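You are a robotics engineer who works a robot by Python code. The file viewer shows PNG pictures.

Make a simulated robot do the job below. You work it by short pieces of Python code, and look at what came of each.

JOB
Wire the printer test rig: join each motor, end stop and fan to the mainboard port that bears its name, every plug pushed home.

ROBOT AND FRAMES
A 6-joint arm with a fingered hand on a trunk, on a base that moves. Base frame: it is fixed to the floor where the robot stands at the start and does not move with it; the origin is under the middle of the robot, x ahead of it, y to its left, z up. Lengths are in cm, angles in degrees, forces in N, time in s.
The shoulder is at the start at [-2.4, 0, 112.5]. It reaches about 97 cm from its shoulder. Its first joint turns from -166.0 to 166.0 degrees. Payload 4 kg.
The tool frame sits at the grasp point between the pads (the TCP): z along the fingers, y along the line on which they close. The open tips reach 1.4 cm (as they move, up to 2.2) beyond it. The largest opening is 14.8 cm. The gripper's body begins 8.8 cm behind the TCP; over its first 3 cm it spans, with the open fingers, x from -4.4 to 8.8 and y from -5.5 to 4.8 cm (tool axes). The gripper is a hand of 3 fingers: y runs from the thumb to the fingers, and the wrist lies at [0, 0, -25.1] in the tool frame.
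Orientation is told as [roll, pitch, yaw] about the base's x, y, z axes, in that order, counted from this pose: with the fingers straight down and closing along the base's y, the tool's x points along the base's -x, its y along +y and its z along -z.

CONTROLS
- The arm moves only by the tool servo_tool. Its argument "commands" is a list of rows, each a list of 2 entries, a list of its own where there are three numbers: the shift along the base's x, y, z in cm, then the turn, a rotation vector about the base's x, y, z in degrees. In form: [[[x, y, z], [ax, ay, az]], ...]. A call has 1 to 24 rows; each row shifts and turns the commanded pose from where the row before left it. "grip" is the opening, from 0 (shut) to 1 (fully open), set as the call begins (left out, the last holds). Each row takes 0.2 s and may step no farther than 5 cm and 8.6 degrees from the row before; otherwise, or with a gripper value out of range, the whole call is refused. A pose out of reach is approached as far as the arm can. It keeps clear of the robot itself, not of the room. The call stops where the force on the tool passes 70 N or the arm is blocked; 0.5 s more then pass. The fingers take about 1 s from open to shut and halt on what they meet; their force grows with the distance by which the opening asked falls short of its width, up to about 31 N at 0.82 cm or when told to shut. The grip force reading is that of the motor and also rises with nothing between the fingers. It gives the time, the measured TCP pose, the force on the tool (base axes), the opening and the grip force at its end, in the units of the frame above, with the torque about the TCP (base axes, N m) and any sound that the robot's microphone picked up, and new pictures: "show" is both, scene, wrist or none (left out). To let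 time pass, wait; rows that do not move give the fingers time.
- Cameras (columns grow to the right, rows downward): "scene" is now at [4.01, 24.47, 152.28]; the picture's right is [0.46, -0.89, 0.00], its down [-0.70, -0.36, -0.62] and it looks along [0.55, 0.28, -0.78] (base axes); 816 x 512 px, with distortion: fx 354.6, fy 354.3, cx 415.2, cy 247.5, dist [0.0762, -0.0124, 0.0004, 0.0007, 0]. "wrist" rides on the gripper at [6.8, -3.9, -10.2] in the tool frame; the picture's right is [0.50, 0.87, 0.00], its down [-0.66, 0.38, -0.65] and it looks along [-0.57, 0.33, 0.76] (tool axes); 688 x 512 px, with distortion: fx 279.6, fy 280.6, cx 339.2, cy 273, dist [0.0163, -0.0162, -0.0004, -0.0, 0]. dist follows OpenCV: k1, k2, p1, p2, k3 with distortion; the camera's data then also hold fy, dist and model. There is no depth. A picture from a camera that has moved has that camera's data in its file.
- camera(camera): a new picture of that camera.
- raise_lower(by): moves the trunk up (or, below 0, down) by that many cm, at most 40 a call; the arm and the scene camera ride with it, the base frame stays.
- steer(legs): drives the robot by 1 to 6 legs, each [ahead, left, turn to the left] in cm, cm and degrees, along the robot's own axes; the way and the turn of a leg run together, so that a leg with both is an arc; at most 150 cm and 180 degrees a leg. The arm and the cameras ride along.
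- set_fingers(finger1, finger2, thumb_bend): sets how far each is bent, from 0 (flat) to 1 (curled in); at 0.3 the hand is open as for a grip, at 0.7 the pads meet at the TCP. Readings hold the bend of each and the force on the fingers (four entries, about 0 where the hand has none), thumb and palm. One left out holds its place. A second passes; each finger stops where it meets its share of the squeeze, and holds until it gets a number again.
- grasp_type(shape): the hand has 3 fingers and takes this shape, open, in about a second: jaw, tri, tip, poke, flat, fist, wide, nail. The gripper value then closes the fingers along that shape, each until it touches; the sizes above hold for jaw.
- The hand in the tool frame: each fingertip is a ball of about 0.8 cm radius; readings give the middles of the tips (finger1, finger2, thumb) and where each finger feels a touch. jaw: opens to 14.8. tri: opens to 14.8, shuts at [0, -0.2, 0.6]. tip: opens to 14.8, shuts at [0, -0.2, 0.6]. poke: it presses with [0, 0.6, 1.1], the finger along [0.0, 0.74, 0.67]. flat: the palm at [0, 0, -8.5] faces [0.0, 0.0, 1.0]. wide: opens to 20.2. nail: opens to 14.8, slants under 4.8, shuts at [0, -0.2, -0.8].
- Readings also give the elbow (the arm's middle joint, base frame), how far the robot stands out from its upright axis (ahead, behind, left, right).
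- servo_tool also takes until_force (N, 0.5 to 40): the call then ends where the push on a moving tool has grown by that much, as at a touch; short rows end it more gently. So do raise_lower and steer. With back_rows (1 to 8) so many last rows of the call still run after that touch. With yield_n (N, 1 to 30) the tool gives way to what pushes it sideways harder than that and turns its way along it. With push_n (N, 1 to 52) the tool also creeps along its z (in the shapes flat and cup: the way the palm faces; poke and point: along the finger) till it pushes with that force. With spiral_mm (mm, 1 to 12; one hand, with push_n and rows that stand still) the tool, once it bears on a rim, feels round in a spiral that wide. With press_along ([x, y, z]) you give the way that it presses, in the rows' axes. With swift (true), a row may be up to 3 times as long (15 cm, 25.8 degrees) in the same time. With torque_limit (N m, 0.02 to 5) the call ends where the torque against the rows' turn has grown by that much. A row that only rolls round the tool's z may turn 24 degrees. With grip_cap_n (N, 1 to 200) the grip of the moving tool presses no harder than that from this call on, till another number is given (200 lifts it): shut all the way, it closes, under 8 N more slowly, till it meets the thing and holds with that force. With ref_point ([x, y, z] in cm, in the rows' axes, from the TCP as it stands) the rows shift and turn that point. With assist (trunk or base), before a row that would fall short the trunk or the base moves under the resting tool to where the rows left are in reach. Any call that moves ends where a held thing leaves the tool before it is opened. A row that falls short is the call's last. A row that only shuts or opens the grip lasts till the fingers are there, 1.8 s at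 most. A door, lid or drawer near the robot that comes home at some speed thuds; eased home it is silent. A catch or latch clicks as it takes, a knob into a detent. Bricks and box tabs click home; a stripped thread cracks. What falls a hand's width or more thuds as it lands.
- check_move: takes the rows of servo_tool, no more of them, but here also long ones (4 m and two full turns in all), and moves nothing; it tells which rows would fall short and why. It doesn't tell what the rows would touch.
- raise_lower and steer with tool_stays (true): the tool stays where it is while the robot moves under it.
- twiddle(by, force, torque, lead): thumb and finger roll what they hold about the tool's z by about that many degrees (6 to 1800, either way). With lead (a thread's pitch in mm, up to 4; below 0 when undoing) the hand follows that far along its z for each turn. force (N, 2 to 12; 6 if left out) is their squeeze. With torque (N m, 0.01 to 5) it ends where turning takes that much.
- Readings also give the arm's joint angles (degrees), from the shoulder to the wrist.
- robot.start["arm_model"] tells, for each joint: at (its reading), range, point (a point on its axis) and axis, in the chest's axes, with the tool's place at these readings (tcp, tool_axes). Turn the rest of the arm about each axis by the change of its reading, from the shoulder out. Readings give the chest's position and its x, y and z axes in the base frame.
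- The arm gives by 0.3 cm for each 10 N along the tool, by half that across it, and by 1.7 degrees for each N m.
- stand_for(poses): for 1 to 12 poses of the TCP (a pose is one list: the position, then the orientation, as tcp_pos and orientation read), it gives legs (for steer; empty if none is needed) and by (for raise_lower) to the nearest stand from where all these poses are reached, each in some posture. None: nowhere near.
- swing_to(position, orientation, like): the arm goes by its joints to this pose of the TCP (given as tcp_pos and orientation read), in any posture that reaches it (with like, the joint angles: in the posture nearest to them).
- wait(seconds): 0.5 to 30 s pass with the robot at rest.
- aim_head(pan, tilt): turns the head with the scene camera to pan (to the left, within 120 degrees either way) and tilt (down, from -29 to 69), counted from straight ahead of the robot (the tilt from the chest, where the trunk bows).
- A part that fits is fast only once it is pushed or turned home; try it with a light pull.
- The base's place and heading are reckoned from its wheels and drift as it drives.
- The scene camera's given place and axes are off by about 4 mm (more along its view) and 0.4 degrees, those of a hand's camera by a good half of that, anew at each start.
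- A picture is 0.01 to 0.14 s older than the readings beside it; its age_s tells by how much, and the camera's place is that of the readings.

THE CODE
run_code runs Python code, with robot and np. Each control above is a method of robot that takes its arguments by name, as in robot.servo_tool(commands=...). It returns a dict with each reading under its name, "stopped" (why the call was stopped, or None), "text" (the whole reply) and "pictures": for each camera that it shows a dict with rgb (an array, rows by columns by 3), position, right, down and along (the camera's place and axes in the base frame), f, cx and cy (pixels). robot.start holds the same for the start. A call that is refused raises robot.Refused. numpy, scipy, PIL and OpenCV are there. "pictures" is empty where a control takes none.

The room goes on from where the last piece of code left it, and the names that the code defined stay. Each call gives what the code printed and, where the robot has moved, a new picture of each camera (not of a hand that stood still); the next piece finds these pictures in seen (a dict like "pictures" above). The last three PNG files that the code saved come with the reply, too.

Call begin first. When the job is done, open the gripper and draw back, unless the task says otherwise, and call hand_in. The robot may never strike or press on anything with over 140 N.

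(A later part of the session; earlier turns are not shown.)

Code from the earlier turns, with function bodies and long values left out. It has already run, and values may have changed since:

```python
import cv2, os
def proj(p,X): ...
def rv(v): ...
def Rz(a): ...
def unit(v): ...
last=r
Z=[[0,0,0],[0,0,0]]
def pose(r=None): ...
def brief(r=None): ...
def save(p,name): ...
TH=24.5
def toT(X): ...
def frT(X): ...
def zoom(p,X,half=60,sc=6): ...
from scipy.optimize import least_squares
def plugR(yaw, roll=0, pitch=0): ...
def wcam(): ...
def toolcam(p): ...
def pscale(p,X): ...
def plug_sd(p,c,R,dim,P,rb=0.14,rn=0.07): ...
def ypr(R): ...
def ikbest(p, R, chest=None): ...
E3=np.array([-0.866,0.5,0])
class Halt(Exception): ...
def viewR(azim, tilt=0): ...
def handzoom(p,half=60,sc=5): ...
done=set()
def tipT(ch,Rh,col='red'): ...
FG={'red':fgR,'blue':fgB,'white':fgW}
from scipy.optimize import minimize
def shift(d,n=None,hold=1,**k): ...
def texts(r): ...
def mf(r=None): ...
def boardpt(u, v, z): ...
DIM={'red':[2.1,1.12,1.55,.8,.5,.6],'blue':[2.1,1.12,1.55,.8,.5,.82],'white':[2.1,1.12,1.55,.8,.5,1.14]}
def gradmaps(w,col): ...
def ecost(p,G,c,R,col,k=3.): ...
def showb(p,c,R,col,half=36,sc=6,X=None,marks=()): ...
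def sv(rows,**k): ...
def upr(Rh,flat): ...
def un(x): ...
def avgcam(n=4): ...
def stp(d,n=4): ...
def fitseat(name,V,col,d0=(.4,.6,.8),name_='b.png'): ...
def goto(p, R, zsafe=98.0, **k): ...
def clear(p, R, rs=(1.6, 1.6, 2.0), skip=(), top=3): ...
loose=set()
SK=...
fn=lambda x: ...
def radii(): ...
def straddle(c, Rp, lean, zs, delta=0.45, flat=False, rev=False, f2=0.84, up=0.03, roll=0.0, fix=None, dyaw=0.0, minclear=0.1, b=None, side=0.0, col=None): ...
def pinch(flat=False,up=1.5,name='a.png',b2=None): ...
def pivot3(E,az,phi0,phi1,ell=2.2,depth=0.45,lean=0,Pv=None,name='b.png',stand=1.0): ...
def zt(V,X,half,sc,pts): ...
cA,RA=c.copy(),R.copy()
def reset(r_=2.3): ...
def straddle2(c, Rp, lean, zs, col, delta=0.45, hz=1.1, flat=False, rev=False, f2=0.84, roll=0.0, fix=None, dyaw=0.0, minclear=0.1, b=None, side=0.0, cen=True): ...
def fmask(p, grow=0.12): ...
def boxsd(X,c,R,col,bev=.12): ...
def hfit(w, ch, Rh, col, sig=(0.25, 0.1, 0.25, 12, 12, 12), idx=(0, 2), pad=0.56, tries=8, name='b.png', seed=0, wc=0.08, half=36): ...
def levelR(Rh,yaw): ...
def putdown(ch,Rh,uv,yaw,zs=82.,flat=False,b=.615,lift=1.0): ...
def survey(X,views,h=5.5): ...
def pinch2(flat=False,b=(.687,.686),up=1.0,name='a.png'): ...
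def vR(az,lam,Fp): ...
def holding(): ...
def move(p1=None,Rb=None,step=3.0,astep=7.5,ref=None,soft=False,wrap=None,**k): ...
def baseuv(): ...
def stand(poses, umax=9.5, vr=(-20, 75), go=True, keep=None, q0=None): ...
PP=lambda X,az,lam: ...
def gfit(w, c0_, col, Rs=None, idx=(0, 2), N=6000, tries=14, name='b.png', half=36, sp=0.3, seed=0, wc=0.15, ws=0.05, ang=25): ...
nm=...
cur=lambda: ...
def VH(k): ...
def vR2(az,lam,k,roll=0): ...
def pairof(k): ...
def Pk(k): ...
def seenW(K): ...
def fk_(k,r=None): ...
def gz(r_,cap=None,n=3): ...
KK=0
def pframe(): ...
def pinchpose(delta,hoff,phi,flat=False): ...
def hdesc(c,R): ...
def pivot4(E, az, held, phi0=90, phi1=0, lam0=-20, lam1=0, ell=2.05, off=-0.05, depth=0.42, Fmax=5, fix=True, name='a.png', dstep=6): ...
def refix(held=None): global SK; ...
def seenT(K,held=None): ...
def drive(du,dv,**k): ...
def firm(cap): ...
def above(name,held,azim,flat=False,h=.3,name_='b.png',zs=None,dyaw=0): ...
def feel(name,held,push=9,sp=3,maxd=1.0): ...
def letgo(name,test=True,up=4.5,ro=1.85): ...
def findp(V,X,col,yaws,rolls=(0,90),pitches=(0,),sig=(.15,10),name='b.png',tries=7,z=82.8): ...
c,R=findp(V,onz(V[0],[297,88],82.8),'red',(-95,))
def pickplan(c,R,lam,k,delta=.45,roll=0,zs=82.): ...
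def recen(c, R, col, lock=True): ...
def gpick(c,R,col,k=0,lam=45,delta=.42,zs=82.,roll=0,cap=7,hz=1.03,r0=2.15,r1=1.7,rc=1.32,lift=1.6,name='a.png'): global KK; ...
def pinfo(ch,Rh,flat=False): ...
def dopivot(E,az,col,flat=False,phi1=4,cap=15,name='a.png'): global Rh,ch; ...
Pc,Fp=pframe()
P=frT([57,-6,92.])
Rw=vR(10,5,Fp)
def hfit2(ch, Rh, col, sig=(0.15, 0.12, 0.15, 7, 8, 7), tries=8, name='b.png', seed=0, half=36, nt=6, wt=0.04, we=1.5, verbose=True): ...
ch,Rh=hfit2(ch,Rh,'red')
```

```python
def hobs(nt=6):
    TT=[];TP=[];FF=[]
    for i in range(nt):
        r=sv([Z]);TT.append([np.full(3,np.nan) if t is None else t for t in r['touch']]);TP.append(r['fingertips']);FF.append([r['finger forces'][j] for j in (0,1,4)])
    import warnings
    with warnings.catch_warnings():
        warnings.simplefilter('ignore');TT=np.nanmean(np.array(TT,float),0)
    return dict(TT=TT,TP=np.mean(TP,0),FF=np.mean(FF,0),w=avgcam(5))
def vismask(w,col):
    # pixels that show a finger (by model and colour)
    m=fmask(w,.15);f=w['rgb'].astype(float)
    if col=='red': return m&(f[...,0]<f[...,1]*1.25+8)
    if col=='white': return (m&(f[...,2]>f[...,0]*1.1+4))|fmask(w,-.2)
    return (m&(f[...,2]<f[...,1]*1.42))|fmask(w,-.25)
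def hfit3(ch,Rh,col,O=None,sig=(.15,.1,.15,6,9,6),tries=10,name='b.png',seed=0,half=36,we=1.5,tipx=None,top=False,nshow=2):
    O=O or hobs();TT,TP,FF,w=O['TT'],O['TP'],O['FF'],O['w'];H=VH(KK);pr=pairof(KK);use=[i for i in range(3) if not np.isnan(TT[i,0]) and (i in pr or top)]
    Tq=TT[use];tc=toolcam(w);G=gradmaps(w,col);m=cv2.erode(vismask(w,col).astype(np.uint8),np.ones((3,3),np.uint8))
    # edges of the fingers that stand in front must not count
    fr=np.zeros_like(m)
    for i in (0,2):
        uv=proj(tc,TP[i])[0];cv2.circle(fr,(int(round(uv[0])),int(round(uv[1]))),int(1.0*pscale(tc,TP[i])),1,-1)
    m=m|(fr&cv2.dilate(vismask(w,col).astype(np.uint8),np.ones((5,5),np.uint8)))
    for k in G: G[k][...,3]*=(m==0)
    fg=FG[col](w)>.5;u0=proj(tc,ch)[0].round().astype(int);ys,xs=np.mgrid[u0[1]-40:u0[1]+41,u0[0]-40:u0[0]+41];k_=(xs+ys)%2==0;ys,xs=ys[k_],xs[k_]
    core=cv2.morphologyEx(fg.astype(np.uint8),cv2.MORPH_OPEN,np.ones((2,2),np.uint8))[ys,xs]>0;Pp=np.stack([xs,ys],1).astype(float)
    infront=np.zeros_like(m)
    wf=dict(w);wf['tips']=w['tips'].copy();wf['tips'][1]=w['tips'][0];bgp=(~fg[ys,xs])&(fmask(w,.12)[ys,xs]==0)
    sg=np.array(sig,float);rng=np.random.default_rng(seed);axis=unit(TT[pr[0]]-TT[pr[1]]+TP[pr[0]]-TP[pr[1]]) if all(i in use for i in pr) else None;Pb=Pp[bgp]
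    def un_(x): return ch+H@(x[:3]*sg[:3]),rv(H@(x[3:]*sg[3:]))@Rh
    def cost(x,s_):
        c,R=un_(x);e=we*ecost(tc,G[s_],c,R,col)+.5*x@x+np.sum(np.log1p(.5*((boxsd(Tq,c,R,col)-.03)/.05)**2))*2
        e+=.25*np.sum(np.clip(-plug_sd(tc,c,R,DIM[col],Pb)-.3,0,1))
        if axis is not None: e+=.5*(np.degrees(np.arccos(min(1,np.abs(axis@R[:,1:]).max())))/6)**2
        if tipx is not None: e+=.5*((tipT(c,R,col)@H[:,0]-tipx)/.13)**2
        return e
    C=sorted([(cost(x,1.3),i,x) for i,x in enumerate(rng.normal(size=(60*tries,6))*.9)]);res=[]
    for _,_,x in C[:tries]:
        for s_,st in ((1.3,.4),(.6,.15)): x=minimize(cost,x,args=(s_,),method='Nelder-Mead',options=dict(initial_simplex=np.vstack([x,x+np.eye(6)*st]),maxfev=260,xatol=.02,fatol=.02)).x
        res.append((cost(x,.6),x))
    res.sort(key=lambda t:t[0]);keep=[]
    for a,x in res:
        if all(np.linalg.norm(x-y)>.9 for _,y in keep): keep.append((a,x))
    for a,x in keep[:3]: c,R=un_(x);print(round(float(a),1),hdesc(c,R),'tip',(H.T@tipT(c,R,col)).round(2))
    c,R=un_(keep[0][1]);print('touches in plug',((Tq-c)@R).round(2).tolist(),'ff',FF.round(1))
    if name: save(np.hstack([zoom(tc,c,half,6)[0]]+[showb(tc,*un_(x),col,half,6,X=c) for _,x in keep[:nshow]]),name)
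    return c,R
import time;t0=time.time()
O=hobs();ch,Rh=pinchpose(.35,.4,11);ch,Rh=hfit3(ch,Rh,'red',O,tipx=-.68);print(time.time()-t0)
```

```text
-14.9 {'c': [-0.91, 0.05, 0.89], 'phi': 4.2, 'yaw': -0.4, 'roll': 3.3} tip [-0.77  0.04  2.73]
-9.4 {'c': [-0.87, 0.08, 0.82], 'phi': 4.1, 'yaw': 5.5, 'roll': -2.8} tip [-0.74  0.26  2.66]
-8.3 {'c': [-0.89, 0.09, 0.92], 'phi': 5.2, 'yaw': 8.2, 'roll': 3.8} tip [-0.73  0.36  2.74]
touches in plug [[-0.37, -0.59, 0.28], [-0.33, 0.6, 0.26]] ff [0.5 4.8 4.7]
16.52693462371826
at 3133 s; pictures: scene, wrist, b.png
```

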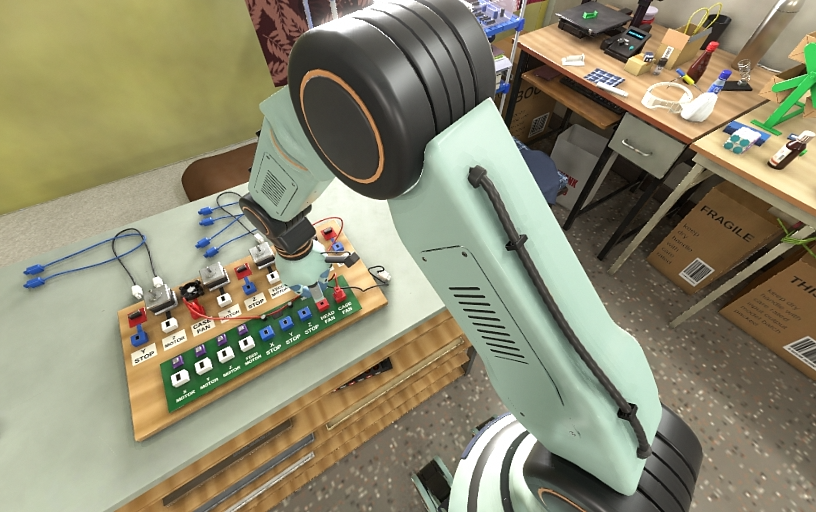

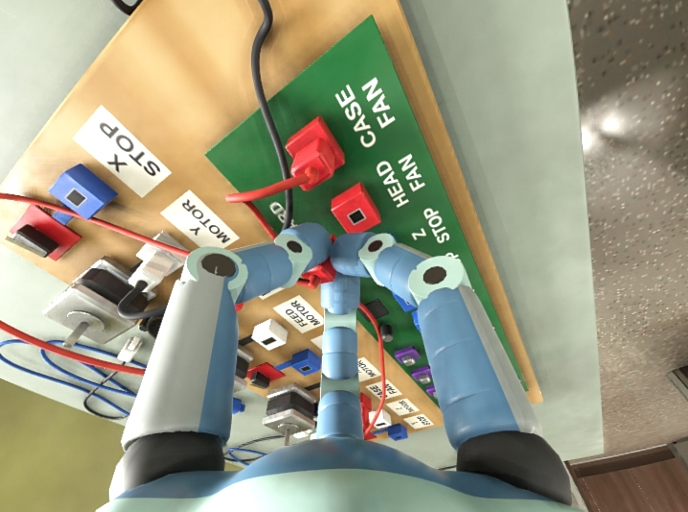

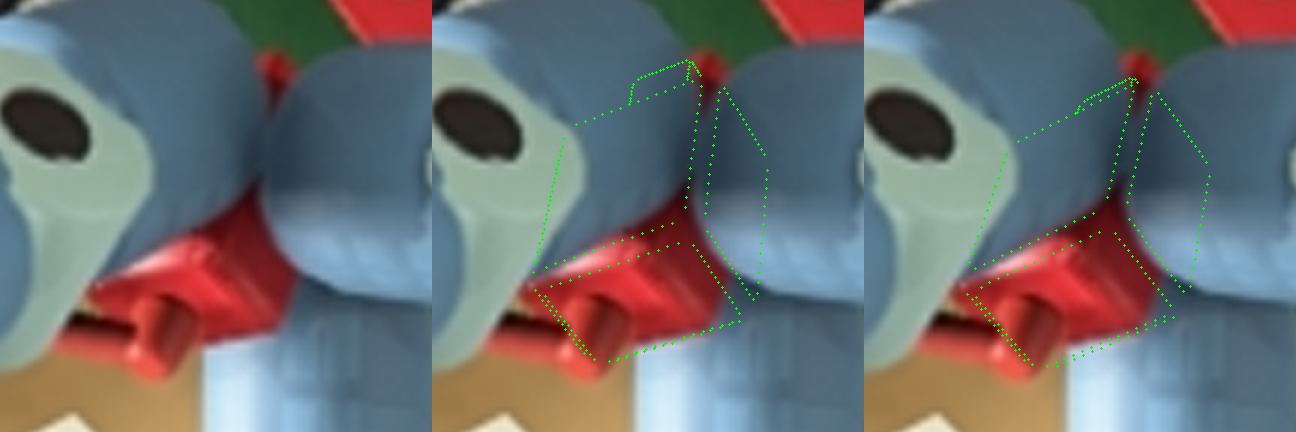

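```python
firm(15);O=hobs();ch,Rh=pinchpose(.4,.4,14);ch,Rh=hfit3(ch,Rh,'red',O,sig=(.12,.08,.12,4,5,4),tries=6,name='a.png')
w=above('pHF',(ch,Rh,'red'),180,h=.45);fk_(KK);brief()
```

```text
tips [[0.09, 0.02, 0.23], [-0.6, 1.1, 0.53], [-0.54, -1.14, 0.5]] touch [[-0.38, 0.01, 0.45], [-0.57, 0.67, 0.44], [-0.64, -0.6, 0.42]] ff [6.6, 12.5, 12.6] gf 14.6 F [-0.1 -0.1 -0. ]
-3.5 {'c': [-1.05, 0.02, 0.93], 'phi': 3.0, 'yaw': -0.7, 'roll': -3.4} tip [-0.96 -0.    2.77]
-2.4 {'c': [-1.06, -0.01, 0.93], 'phi': 7.1, 'yaw': -7.1, 'roll': -2.3} tip [-0.83 -0.24  2.75]
touches in plug [[-0.4, -0.58, 0.45], [-0.37, 0.6, 0.52]] ff [ 7.3 13.9 14. ]
tip-hole [-0.01 -0.03  0.56] tilt [ 0.4 -0. ] twist -0.0 F [-0.2 -0.2 -0.2]
tips [[0.16, 0.01, 0.35], [-0.6, 1.1, 0.53], [-0.66, -0.99, 0.48]] touch [[-0.35, -0.02, 0.49], [-0.58, 0.53, 0.47], [-0.55, -0.58, 0.44]] ff [5.1, 14.9, 14.6] gf 15.2 F [-0.2 -0.2 -0.2]
t 3143.3 p [43.02, 29.19, 88.96] o [-0.8, -2.6, 50.5] F [0.4, -0.6, -0.5] w 1.02 ff [5.1, 14.9, 0.0, 0.1, 14.6, 0.0] J [-20.0, 27.7, 0.0, 112.4, -6.1, 30.1, -91.8]
at 3143 s; pictures: scene, wrist, a.png, b.png
```

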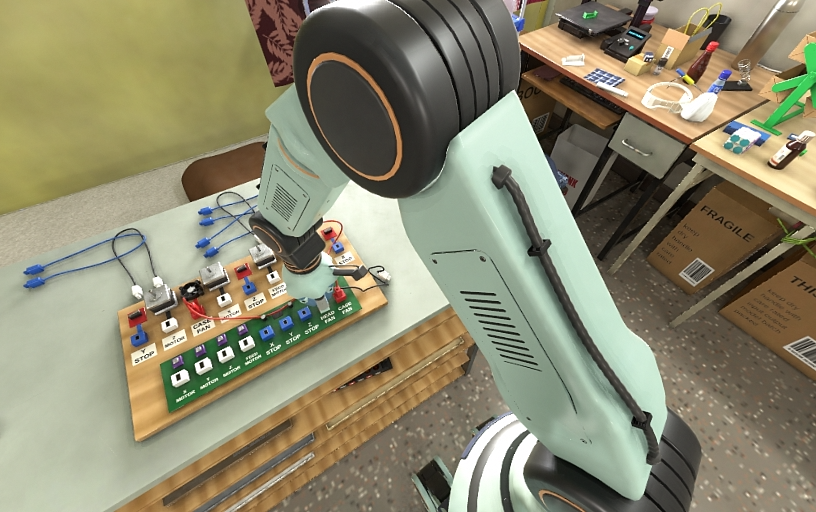

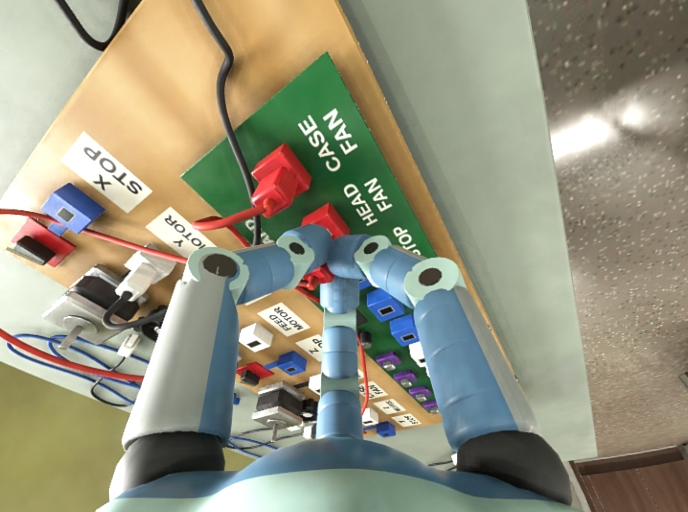

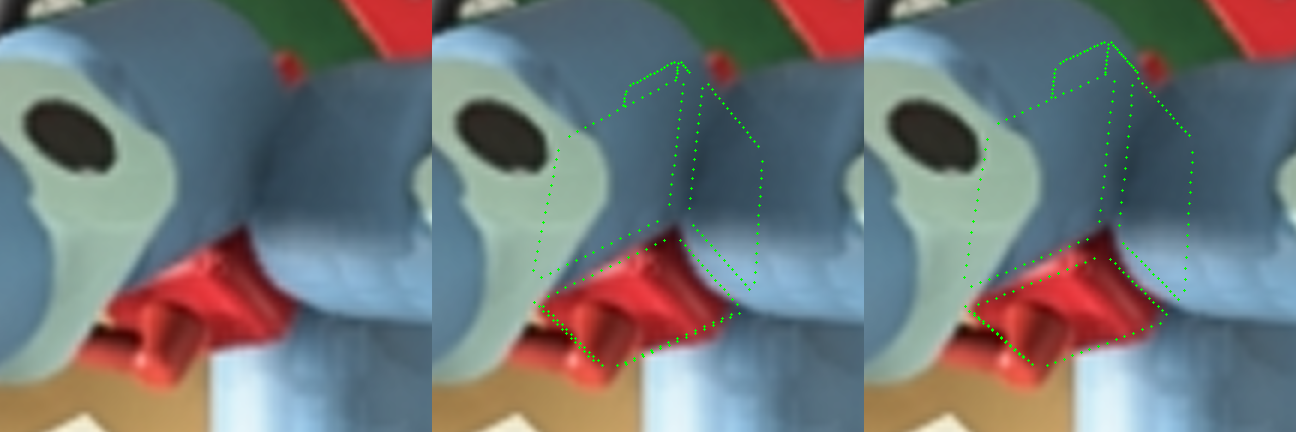

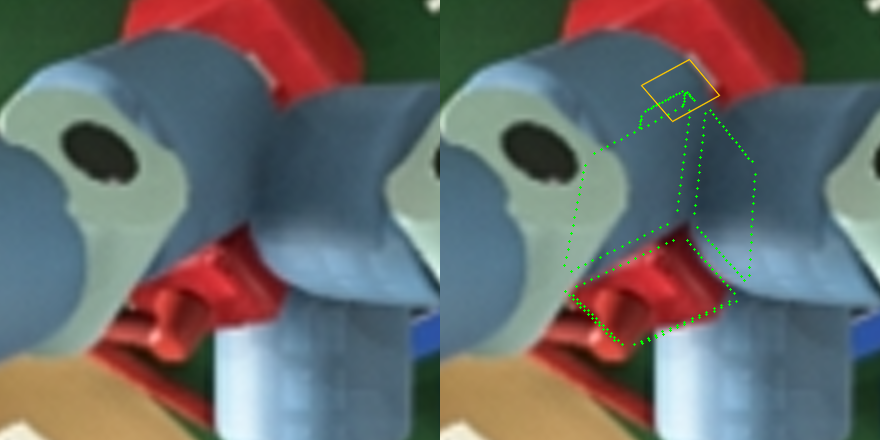

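```python
tc=toolcam(O['w']);_,(x0,y0,_)=zoom(tc,ch,36,6);px=lambda uv:np.array([x0+(uv[0]+.5)/6-.5,y0+(uv[1]+.5)/6-.5])
H=VH(KK);sw=np.sign((H.T@Rh)[1,1])   # +w along +s?
def mfit(b,hh=.8,show=False):
    pts=[([-1.05,-sw*(.585-b),-(hh-b)],(112,300)),([-1.05,-sw*(.585-b),hh-b],(213,257)),([-1.05,sw*(.585-b),hh-b],(283,332)),([1.85,-sw*.25,.3],(288,54)),([-1.05,0,0],(182,322))]
    def f(x):
        c,R=ch+x[:3],rv(x[3:]*20)@Rh;e=[(proj(tc,R@np.array(X)+c)[0]-px(uv))/(.5 if i<4 else 1.) for i,(X,uv) in enumerate(pts)]
        return np.r_[np.concatenate(e),(np.abs(((O['TT'][1:]-c)@R)[:,1])-.585)/.05,x[:3]/.5,x[3:]*20/20]
    s=least_squares(f,np.zeros(6));c,R=ch+s.x[:3],rv(s.x[3:]*20)@Rh;print(b,round(s.cost,1),hdesc(c,R),'tip',(H.T@tipT(c,R)).round(2),((O['TT']-c)@R).round(2).tolist());return c,R
for b in (.08,.14,.2): c2,R2=mfit(b)
c2,R2=mfit(.16)
save(np.hstack([zoom(tc,ch,36,8)[0],showb(tc,c2,R2,'red',36,8,X=ch)]),'a.png')
```

```text
0.08 30.2 {'c': [-1.05, 0.19, 1.04], 'phi': 18.1, 'yaw': -1.2, 'roll': -11.7} tip [-0.47  0.15  2.8 ] [[-0.42, 0.02, 0.8], [-0.37, -0.5, 0.51], [-0.33, 0.66, 0.75]]
0.14 11.0 {'c': [-1.0, 0.1, 0.92], 'phi': 16.4, 'yaw': -0.0, 'roll': -9.0} tip [-0.48  0.1   2.69] [[-0.34, -0.03, 0.7], [-0.28, -0.55, 0.43], [-0.26, 0.62, 0.61]]
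0.2 11.7 {'c': [-0.96, 0.02, 0.82], 'phi': 14.9, 'yaw': 1.0, 'roll': -6.4} tip [-0.49  0.05  2.61] [[-0.28, -0.07, 0.62], [-0.2, -0.6, 0.38], [-0.2, 0.57, 0.51]]
0.16 8.9 {'c': [-0.99, 0.07, 0.88], 'phi': 15.9, 'yaw': 0.3, 'roll': -8.2} tip [-0.48  0.08  2.66] [[-0.32, -0.04, 0.67], [-0.25, -0.57, 0.41], [-0.24, 0.6, 0.57]]
at 3143 s; pictures: a.png
```

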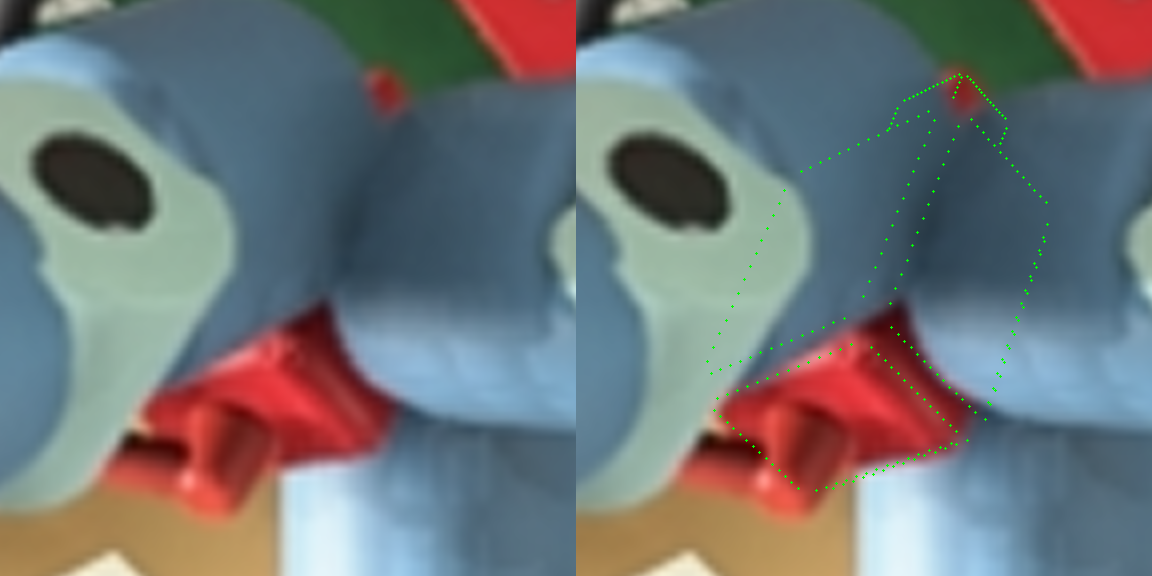

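```python
ch,Rh=c2,R2
shift([0,0,.6]);w=above('pHF',(ch,Rh,'red'),180,h=.4)
e=feel('pHF',(ch,Rh,'red'))
```

```text
tip-hole [-0.04 -0.02  0.32] tilt [-0.3  0. ] twist 0.1 F [-0.1  0.2 -0.2]
touch [-0.03  0.1  -0.13] [-0.1  0.2  2. ]
[] None
after [-0.14  0.17 -0.57] [-1.7 -0.1  7.1]
tips [[0.1, -0.03, 0.22], [-0.58, 1.0, 0.36], [-0.62, -1.09, 0.41]] touch [[-0.47, 0.08, 0.38], [-0.65, 0.62, 0.37], [-0.58, -0.64, 0.46]] ff [3.9, 16.3, 17.1] gf 14.7 F [-1.7 -0.1  7.1]
at 3171 s; pictures: scene, wrist, b.png, a.png
```

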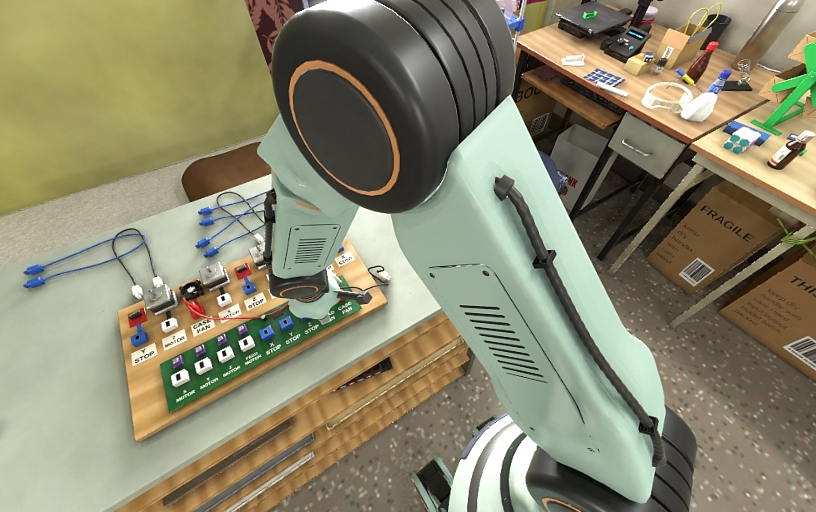

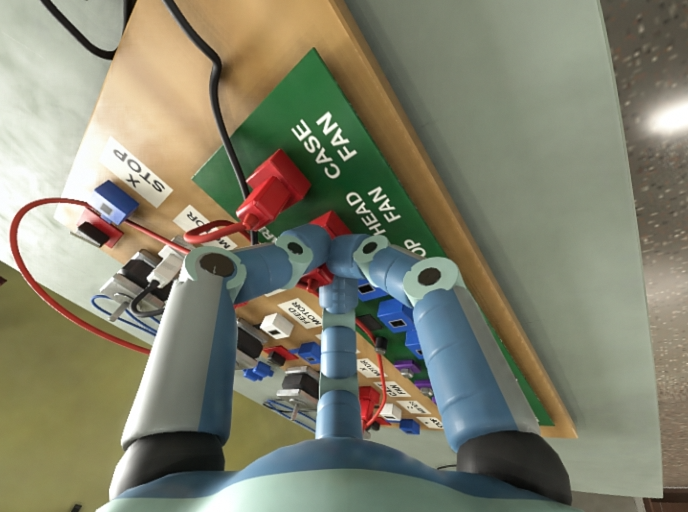

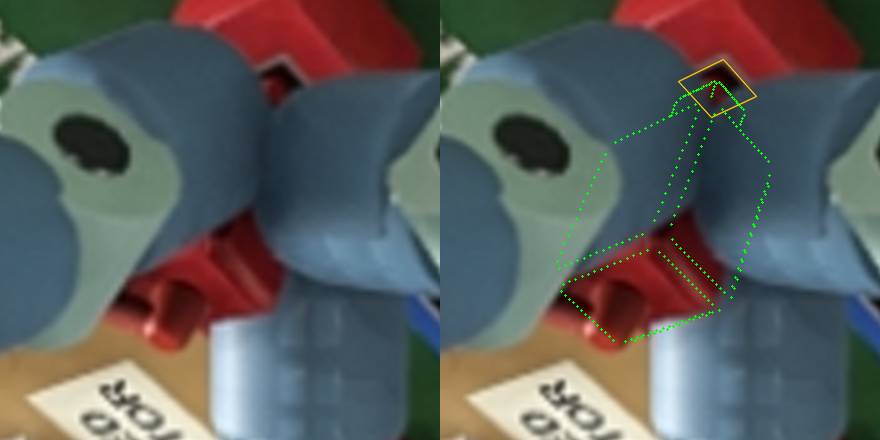

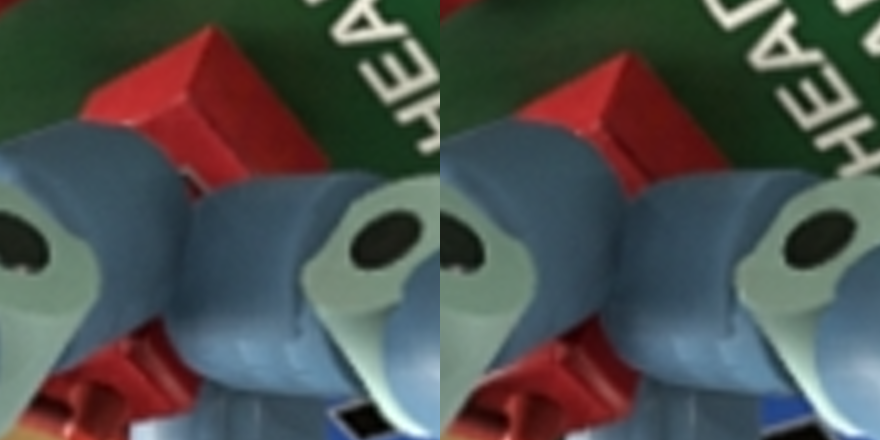

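```python
K=tipT(ch,Rh);held=(ch,Rh,'red')
def st(d,n=3):
    F=stp(d,n);Q,w=seenT(K,held);print(d,'->',(Q-SK[nm]).round(2),F.round(1),[last['finger forces'][j] for j in (0,1,4)],texts(last));return w
nm='pHF'
st([0,0,.12]);g=[avgcam(3)]
for d in ([.12,0,0],[.12,0,0],[-.24,0,0],[-.12,0,0],[.12,0,0],[0,-.12,0],[0,-.12,0],[0,.24,0],[0,.12,0],[0,-.2,0]): st(d)
g.append(avgcam(3));save(np.hstack([zoom(toolcam(q),ch,36,7)[0] for q in g]),'a.png')
```

```text
[0, 0, 0.12] -> [-0.16  0.16 -0.52] [-1.1 -1.8  6. ] [4.5, 14.9, 17.1] []
[0.12, 0, 0] -> [-0.1   0.16 -0.52] [-2.3 -1.5  4.3] [4.9, 15.2, 16.9] []
[0.12, 0, 0] -> [ 0.    0.14 -0.54] [-3.2  0.   6.4] [4.1, 16.7, 17.7] []
[-0.24, 0, 0] -> [-0.12  0.15 -0.6 ] [-1.3 -1.   7.3] [3.6, 16.5, 18.0] []
[-0.12, 0, 0] -> [-0.2   0.13 -0.59] [1.  0.3 5.1] [2.9, 16.9, 16.7] []
[0.12, 0, 0] -> [-0.16  0.1  -0.57] [-1.2  1.2  6. ] [3.3, 17.2, 16.8] []
[0, -0.12, 0] -> [-0.16  0.05 -0.55] [-0.9  2.7  5.6] [3.5, 17.8, 16.1] []
[0, -0.12, 0] -> [-0.16  0.05 -0.55] [-1.2  2.3  6.1] [3.5, 17.8, 16.0] []
[0, 0.24, 0] -> [-0.19  0.12 -0.56] [-0.5 -1.1  5.5] [3.2, 16.1, 17.7] []
[0, 0.12, 0] -> [-0.14  0.18 -0.57] [-1.5 -2.9  4.3] [3.1, 15.1, 18.4] []
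[0, -0.2, 0] -> [-0.14  0.12 -0.57] [-1.7  0.1  5.9] [3.4, 16.5, 17.1] []
at 3186 s; pictures: scene, wrist, a.png
```

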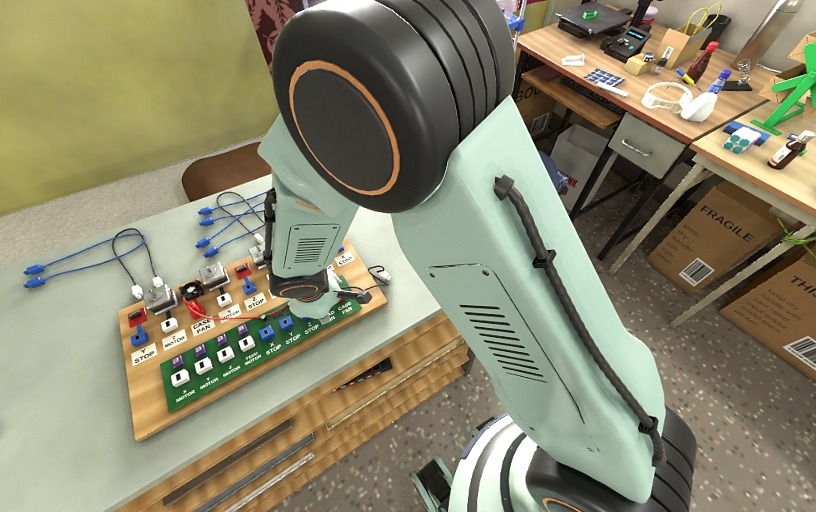

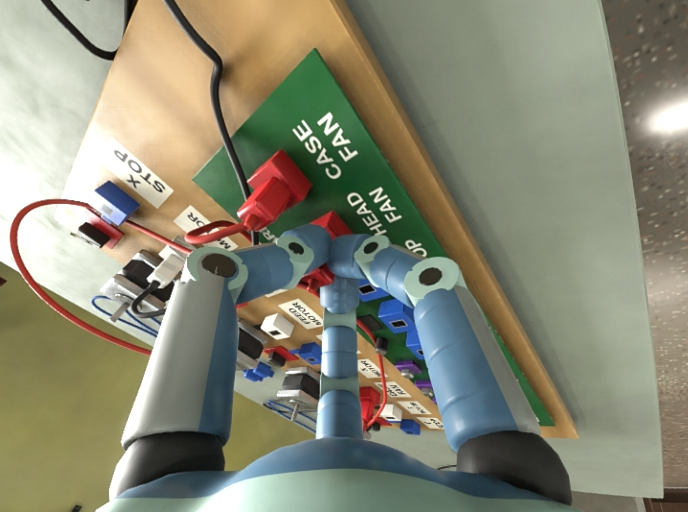

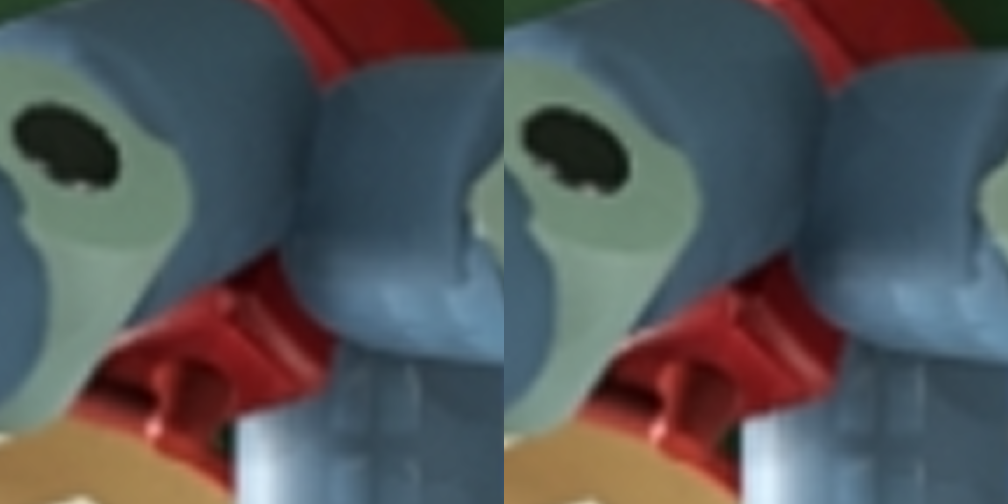

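```python
def pushhome(name,held,Fmax=13,n=14,dz=.08):
    ch,Rh,col=held;K=tipT(ch,Rh,col);F=mf();out=[];snap=False
    for i in range(n):
        d=np.clip(np.r_[F[:2]*.03,-dz],-.08,.08);F=stp(d,2);out.append(round(float(F[2]),1))
        if any('snap' in t for t in texts(last)): snap=True;break
        if F[2]>Fmax: break
    Q,w=seenT(K,held);print('push',out,'snap',snap,(Q-SK[name]).round(2),F.round(1));fk_(KK);return snap
pushhome('pHF',held)
```

```text
push [7.3, 7.1, 10.2, 10.6, 10.4, 12.9, 14.7] snap False [-0.27  0.11 -0.82] [-0.3  1.5 14.7]
tips [[0.06, -0.01, 0.35], [-0.51, 1.11, 0.38], [-0.62, -1.0, 0.38]] touch [[-0.46, 0.05, 0.42], [-0.66, 0.66, 0.44], [-0.57, -0.66, 0.4]] ff [4.1, 18.6, 17.7] gf 15.3 F [-0.3  1.5 14.7]
at 3193 s; pictures: scene, wrist
```

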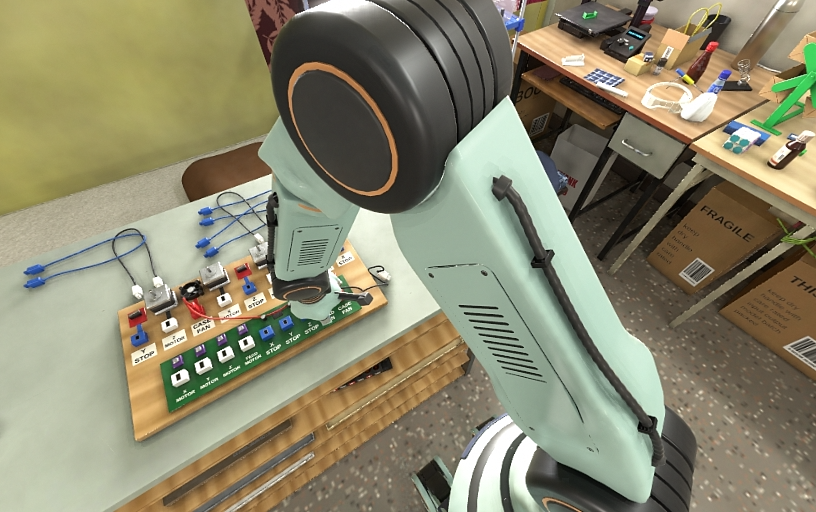

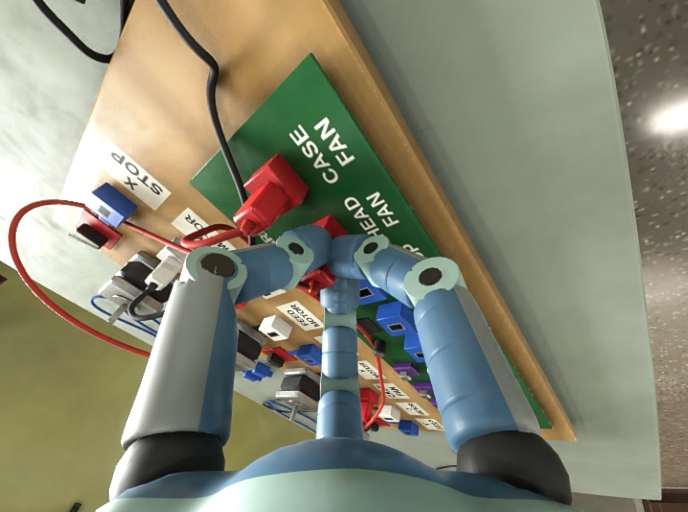

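```python
for i in range(8):
    F=stp(np.r_[np.clip(mf()[:2]*.03,-.08,.08),.12],2)
    if F[2]<2.5: break
print(F.round(1));loose.add('pHF');letgo('pHF',test=False,up=3.0);reset()
def lookseat(name,col,azs=(200,290),lean=28):
    X=frT(SK[name]+[0,0,1.]);V=[]
    for az in azs:
        Rv=viewR(az,lean);goto(X+[0,0,4.3]+Rv@E3*.5,Rv);V.append(avgcam(3))
    return V,fitseat(name,V,col)
V,x=lookseat('pHF','red',azs=(240,170))
```

```text
[ 1.  -0.1  1.6]
tips [[1.89, -0.01, 0.55], [-0.9, 1.55, 0.56], [-0.82, -1.52, 0.62]] touch [] ff [0.0, 0.0, 0.1] gf 0.2 F [ 0.3 -0.1  0.8]
up None [0.0, 0.0, 0.1, 0.0, 0.0, 0.1]
Traceback (most recent call last):
  File "code339", line 10, in <module>
    V,x=lookseat('pHF','red',azs=(240,170))
        ~~~~~~~~^^^^^^^^^^^^^^^^^^^^^^^^^^^
  File "code339", line 8, in lookseat
    Rv=viewR(az,lean);goto(X+[0,0,4.3]+Rv@E3*.5,Rv);V.append(avgcam(3))
                      ~~~~^^^^^^^^^^^^^^^^^^^^^^^^^
  File "code225", line 8, in goto
    p1=np.array([p[0],p[1],max(zsafe,p[2])]);swing(p1,R);return move(p,R,**k)
                                                                ~~~~^^^^^^^^^
  File "code302", line 13, in move
    raise Halt('infeasible %s'%why)
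Halt: infeasible [('joint', 6, array([  -9.,   23.,    0.,  124.,   70.,   22., -177.])), ('joint', 6, array([ -9.,  23.,   0., 124.,  69.,  22., 176.]))]
at 3209 s; pictures: scene, wrist
```

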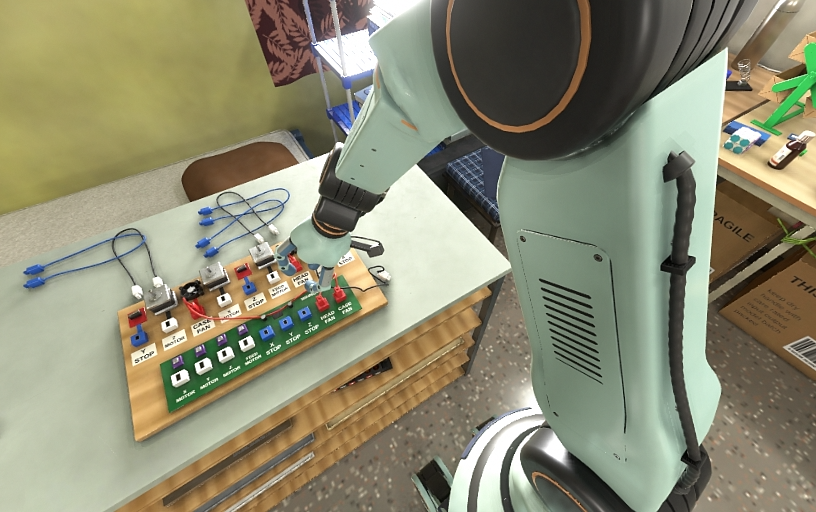

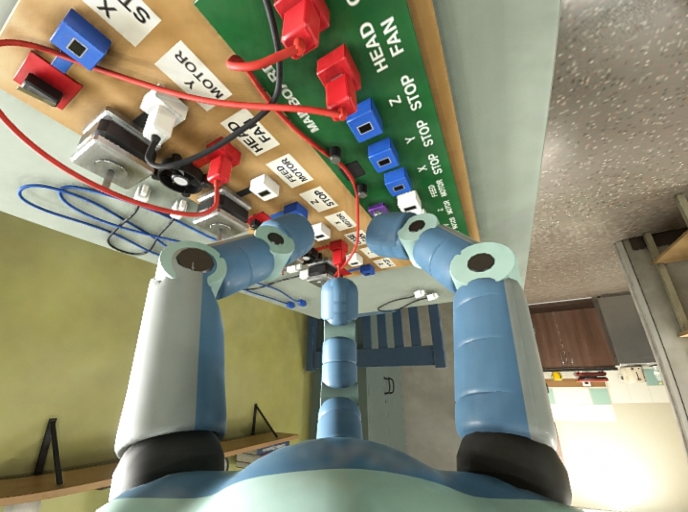

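```python
def lookseat(name,col,azs=(140,20),lean=22,h=4.3,back=0):
    X=frT(SK[name]+[0,0,1.]);V=[]
    for az in azs:
        Rv=viewR(az,lean);goto(X+[0,0,h]+Rv@E3*(.5-back),Rv);V.append(avgcam(3))
    return V,fitseat(name,V,col)
V,x=lookseat('pHF','red')
```

```text
seat pHF [(-93, [0.47, -0.82, 0.12, 0.13, -0.03]), (-88, [0.46, -0.28, 0.03, 0.03, 0.01]), (-87, [0.54, -0.46, 0.13, 0.04, -0.03])]
at 3216 s; pictures: scene, wrist, b.png
```

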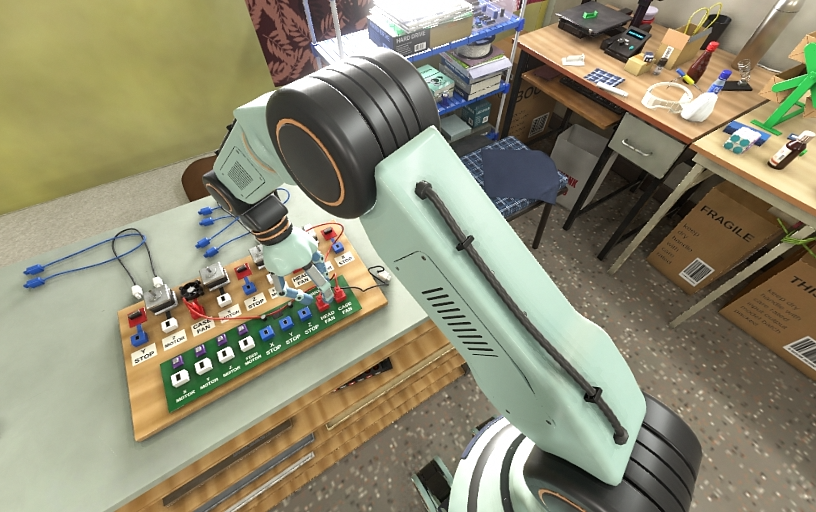

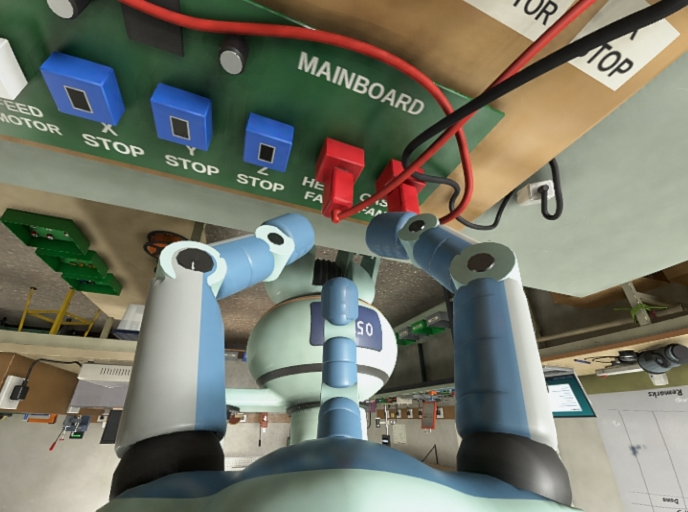

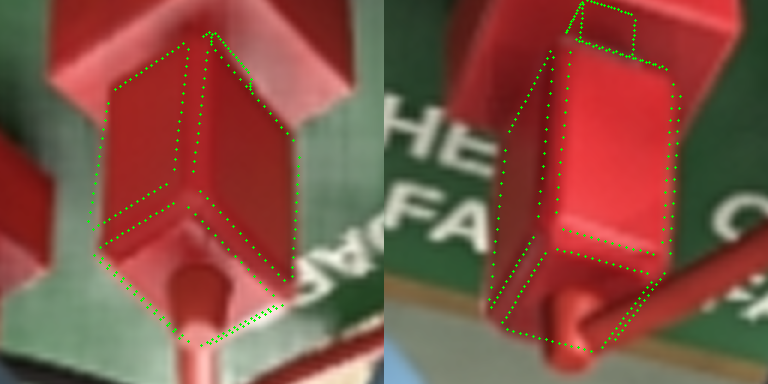

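```python
def tippush(name,x=None,az=0,Fmax=14,depth=.47):
    off=np.zeros(3) if x is None else np.array([x[1],x[2],0])*np.radians(10)*2.4*.6;d0=depth if x is None else x[0]
    shift([0,0,max(0,SK[name][2]+6.5-pose()[0][2])+.01]);sv([Z]*7,grip=0.,grip_cap_n=6);K=np.array(last['fingertips']).mean(0);Rv=viewR(az,0)
    top=2.9-d0;goto(frT(SK[name]+off+[0,0,top+3])-Rv@K,Rv,zsafe=95)
    for hh in (1.9,1.25):
        Q,w=seenT(K);shift(frT(SK[name]+off+[0,0,top+hh]-Q),hold=3)
    Q,w=seenT(K);shift(frT(np.r_[(SK[name]+off-Q)[:2],0]),n=1,hold=2);g=[wcam()];out=[];snap=False
    for i in range(22):
        F=stp([0,0,-.1],2);out.append(round(float(F[2]),1))
        if any('snap' in t for t in texts(last)): snap=True;out.append('snap')
        if F[2]>(9 if snap else Fmax): break
    Q,w=seenT(K);g.append(w);print(out,(Q-SK[name]).round(2),F.round(1));shift([0,0,.8],n=3);shift([0,0,3],n=3);reset()
    save(np.hstack([handzoom(q,50,4) for q in g]),'a.png')
    if snap: done.add(name);loose.discard(name)
    return snap
tippush('pHF',x,az=20)
V,x=lookseat('pHF','red',azs=(20,140))
```

```text
[1.2, 4.0, 6.4, 7.3, 7.4, 'snap', 6.8, 8.7, 11.5] [-0.16 -0.08  3.17] [-1.9  0.1 11.5]
seat pHF [(-92, [0.8, -0.01, -0.1, 0.04, -0.01]), (-90, [0.75, -0.19, 0.04, 0.05, -0.04]), (-90, [0.75, -0.17, 0.05, 0.05, -0.04])]
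at 3240 s; pictures: scene, wrist, a.png, b.png
```

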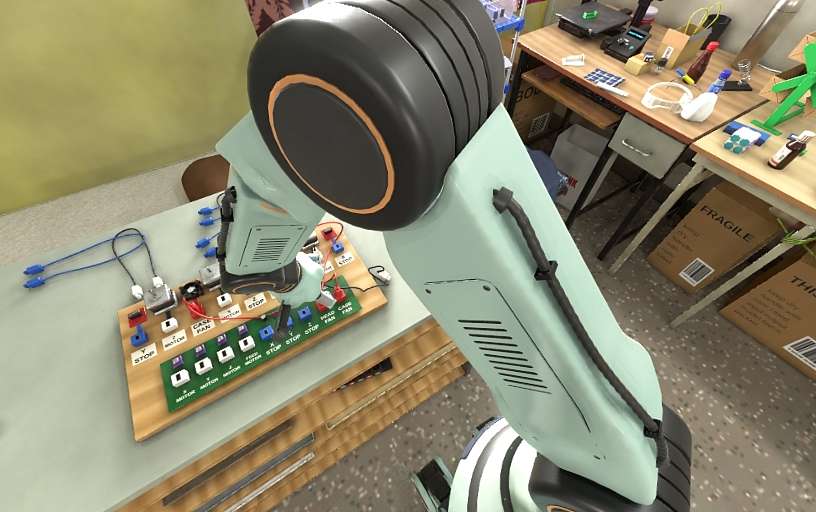

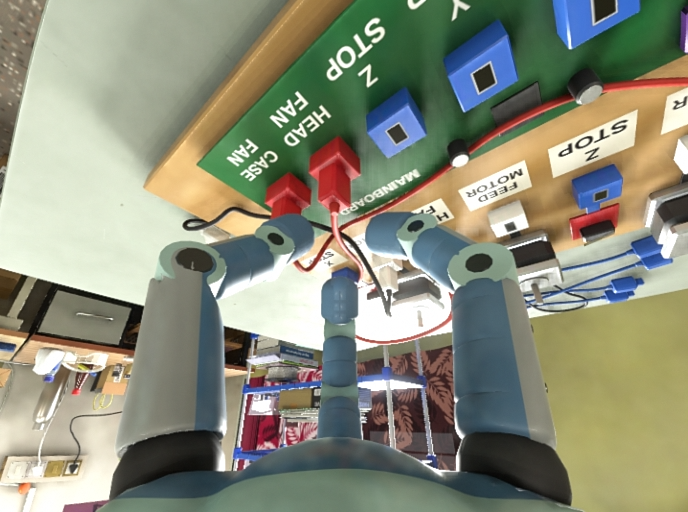

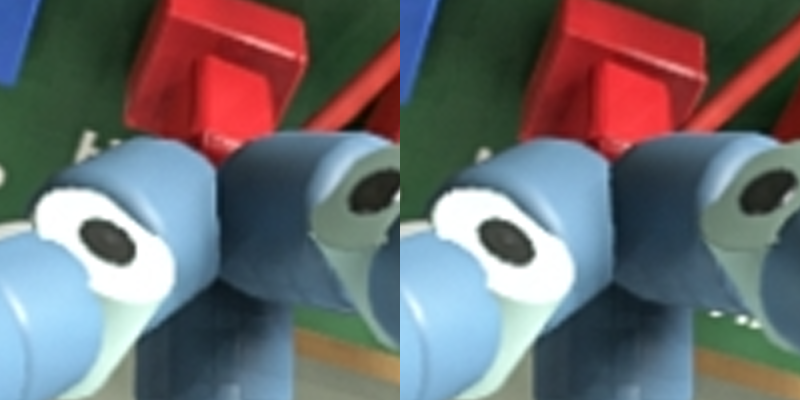

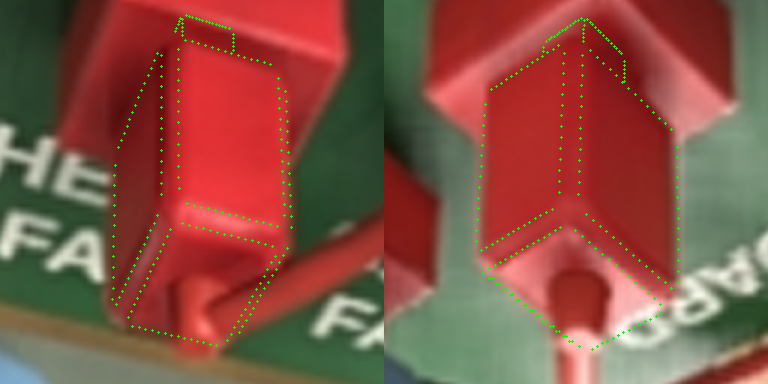

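```python
shift([0,0,3]);X=cA+frT(SK['pXS']-[52.75,19.69,85.69])*[1,1,0]
V=survey(X,((150,8),(215,10),(285,5)),h=5.2)
save(np.hstack([zoom(q,X,70,3)[0] for q in V]),'a.png')
c,R=findp(V,X,'white',(213,),rolls=(90,),pitches=(40,),z=83.25,sig=(.2,10));print(toT(boardpt(53,-4.3,83.8)))
```

```text
Traceback (most recent call last):
  File "code342", line 2, in <module>
    V=survey(X,((150,8),(215,10),(285,5)),h=5.2)
  File "code295", line 5, in survey
    Rv=viewR(az,ln);goto(X+[0,0,h]+Rv@E3*2.0,Rv);V.append(avgcam(3))
                    ~~~~^^^^^^^^^^^^^^^^^^^^^^^^
  File "code225", line 8, in goto
    p1=np.array([p[0],p[1],max(zsafe,p[2])]);swing(p1,R);return move(p,R,**k)
                                                                ~~~~^^^^^^^^^
  File "code302", line 13, in move
    raise Halt('infeasible %s'%why)
Halt: infeasible [('joint', 6, array([  -1.,   28.,    0.,  112.,    8.,   34., -172.])), ('joint', 6, array([  -1.,   18.,    0.,  110.,    7.,   46., -177.]))]
at 3248 s; pictures: scene, wrist
```

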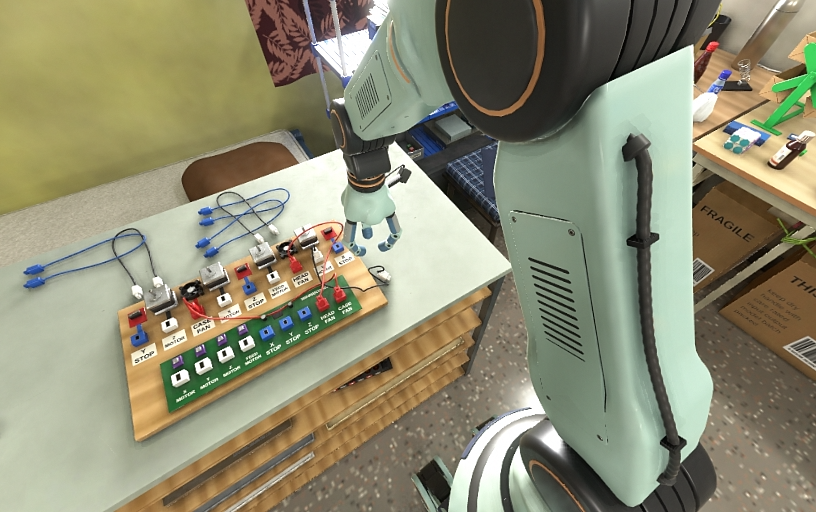

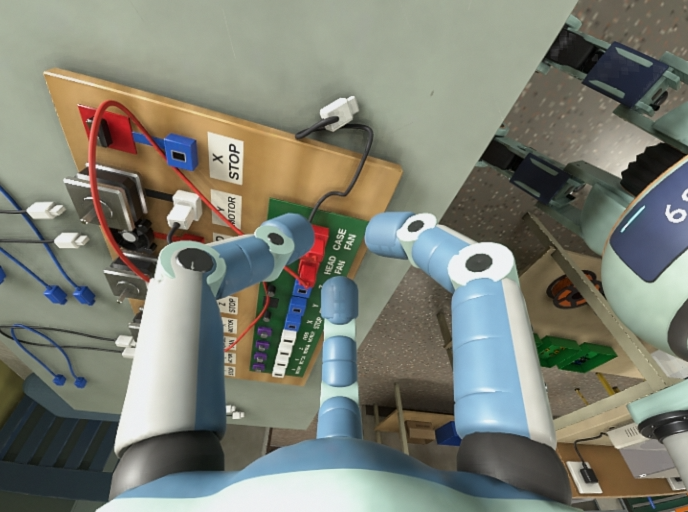

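```python
def reach(p,R,m=164):
    q,ok=ikbest(p,R);return ok and abs(q[6])<m and q[5]>10 and q[3]>12
def survey(X,views,h=5.5,off=2.0):
    V=[]
    for az,ln in views:
        Rv=viewR(az,ln);p_=X+[0,0,h]+Rv@E3*off
        if not reach(p_,Rv): print('skip view',az);continue
        goto(p_,Rv);V.append(avgcam(3))
    return V
V=survey(X,((255,5),(200,10),(140,8)),h=5.2)
save(np.hstack([zoom(q,X,70,3)[0] for q in V]),'a.png')
c,R=findp(V,X,'white',(213,),rolls=(90,),pitches=(40,),z=83.25,sig=(.2,10));print(toT(boardpt(53,-4.3,83.8)))
```

```text
efit [(-175, [53.18, -6.16, 83.11], [-143.0, 26.0, 97.0]), (-174, [53.13, -6.15, 83.19], [-144.0, 29.0, 97.0]), (-166, [53.16, -6.16, 83.18], [-143.0, 28.0, 92.0])]
[52.56 -3.55 83.8 ]
at 3253 s; pictures: scene, wrist, a.png, b.png
```

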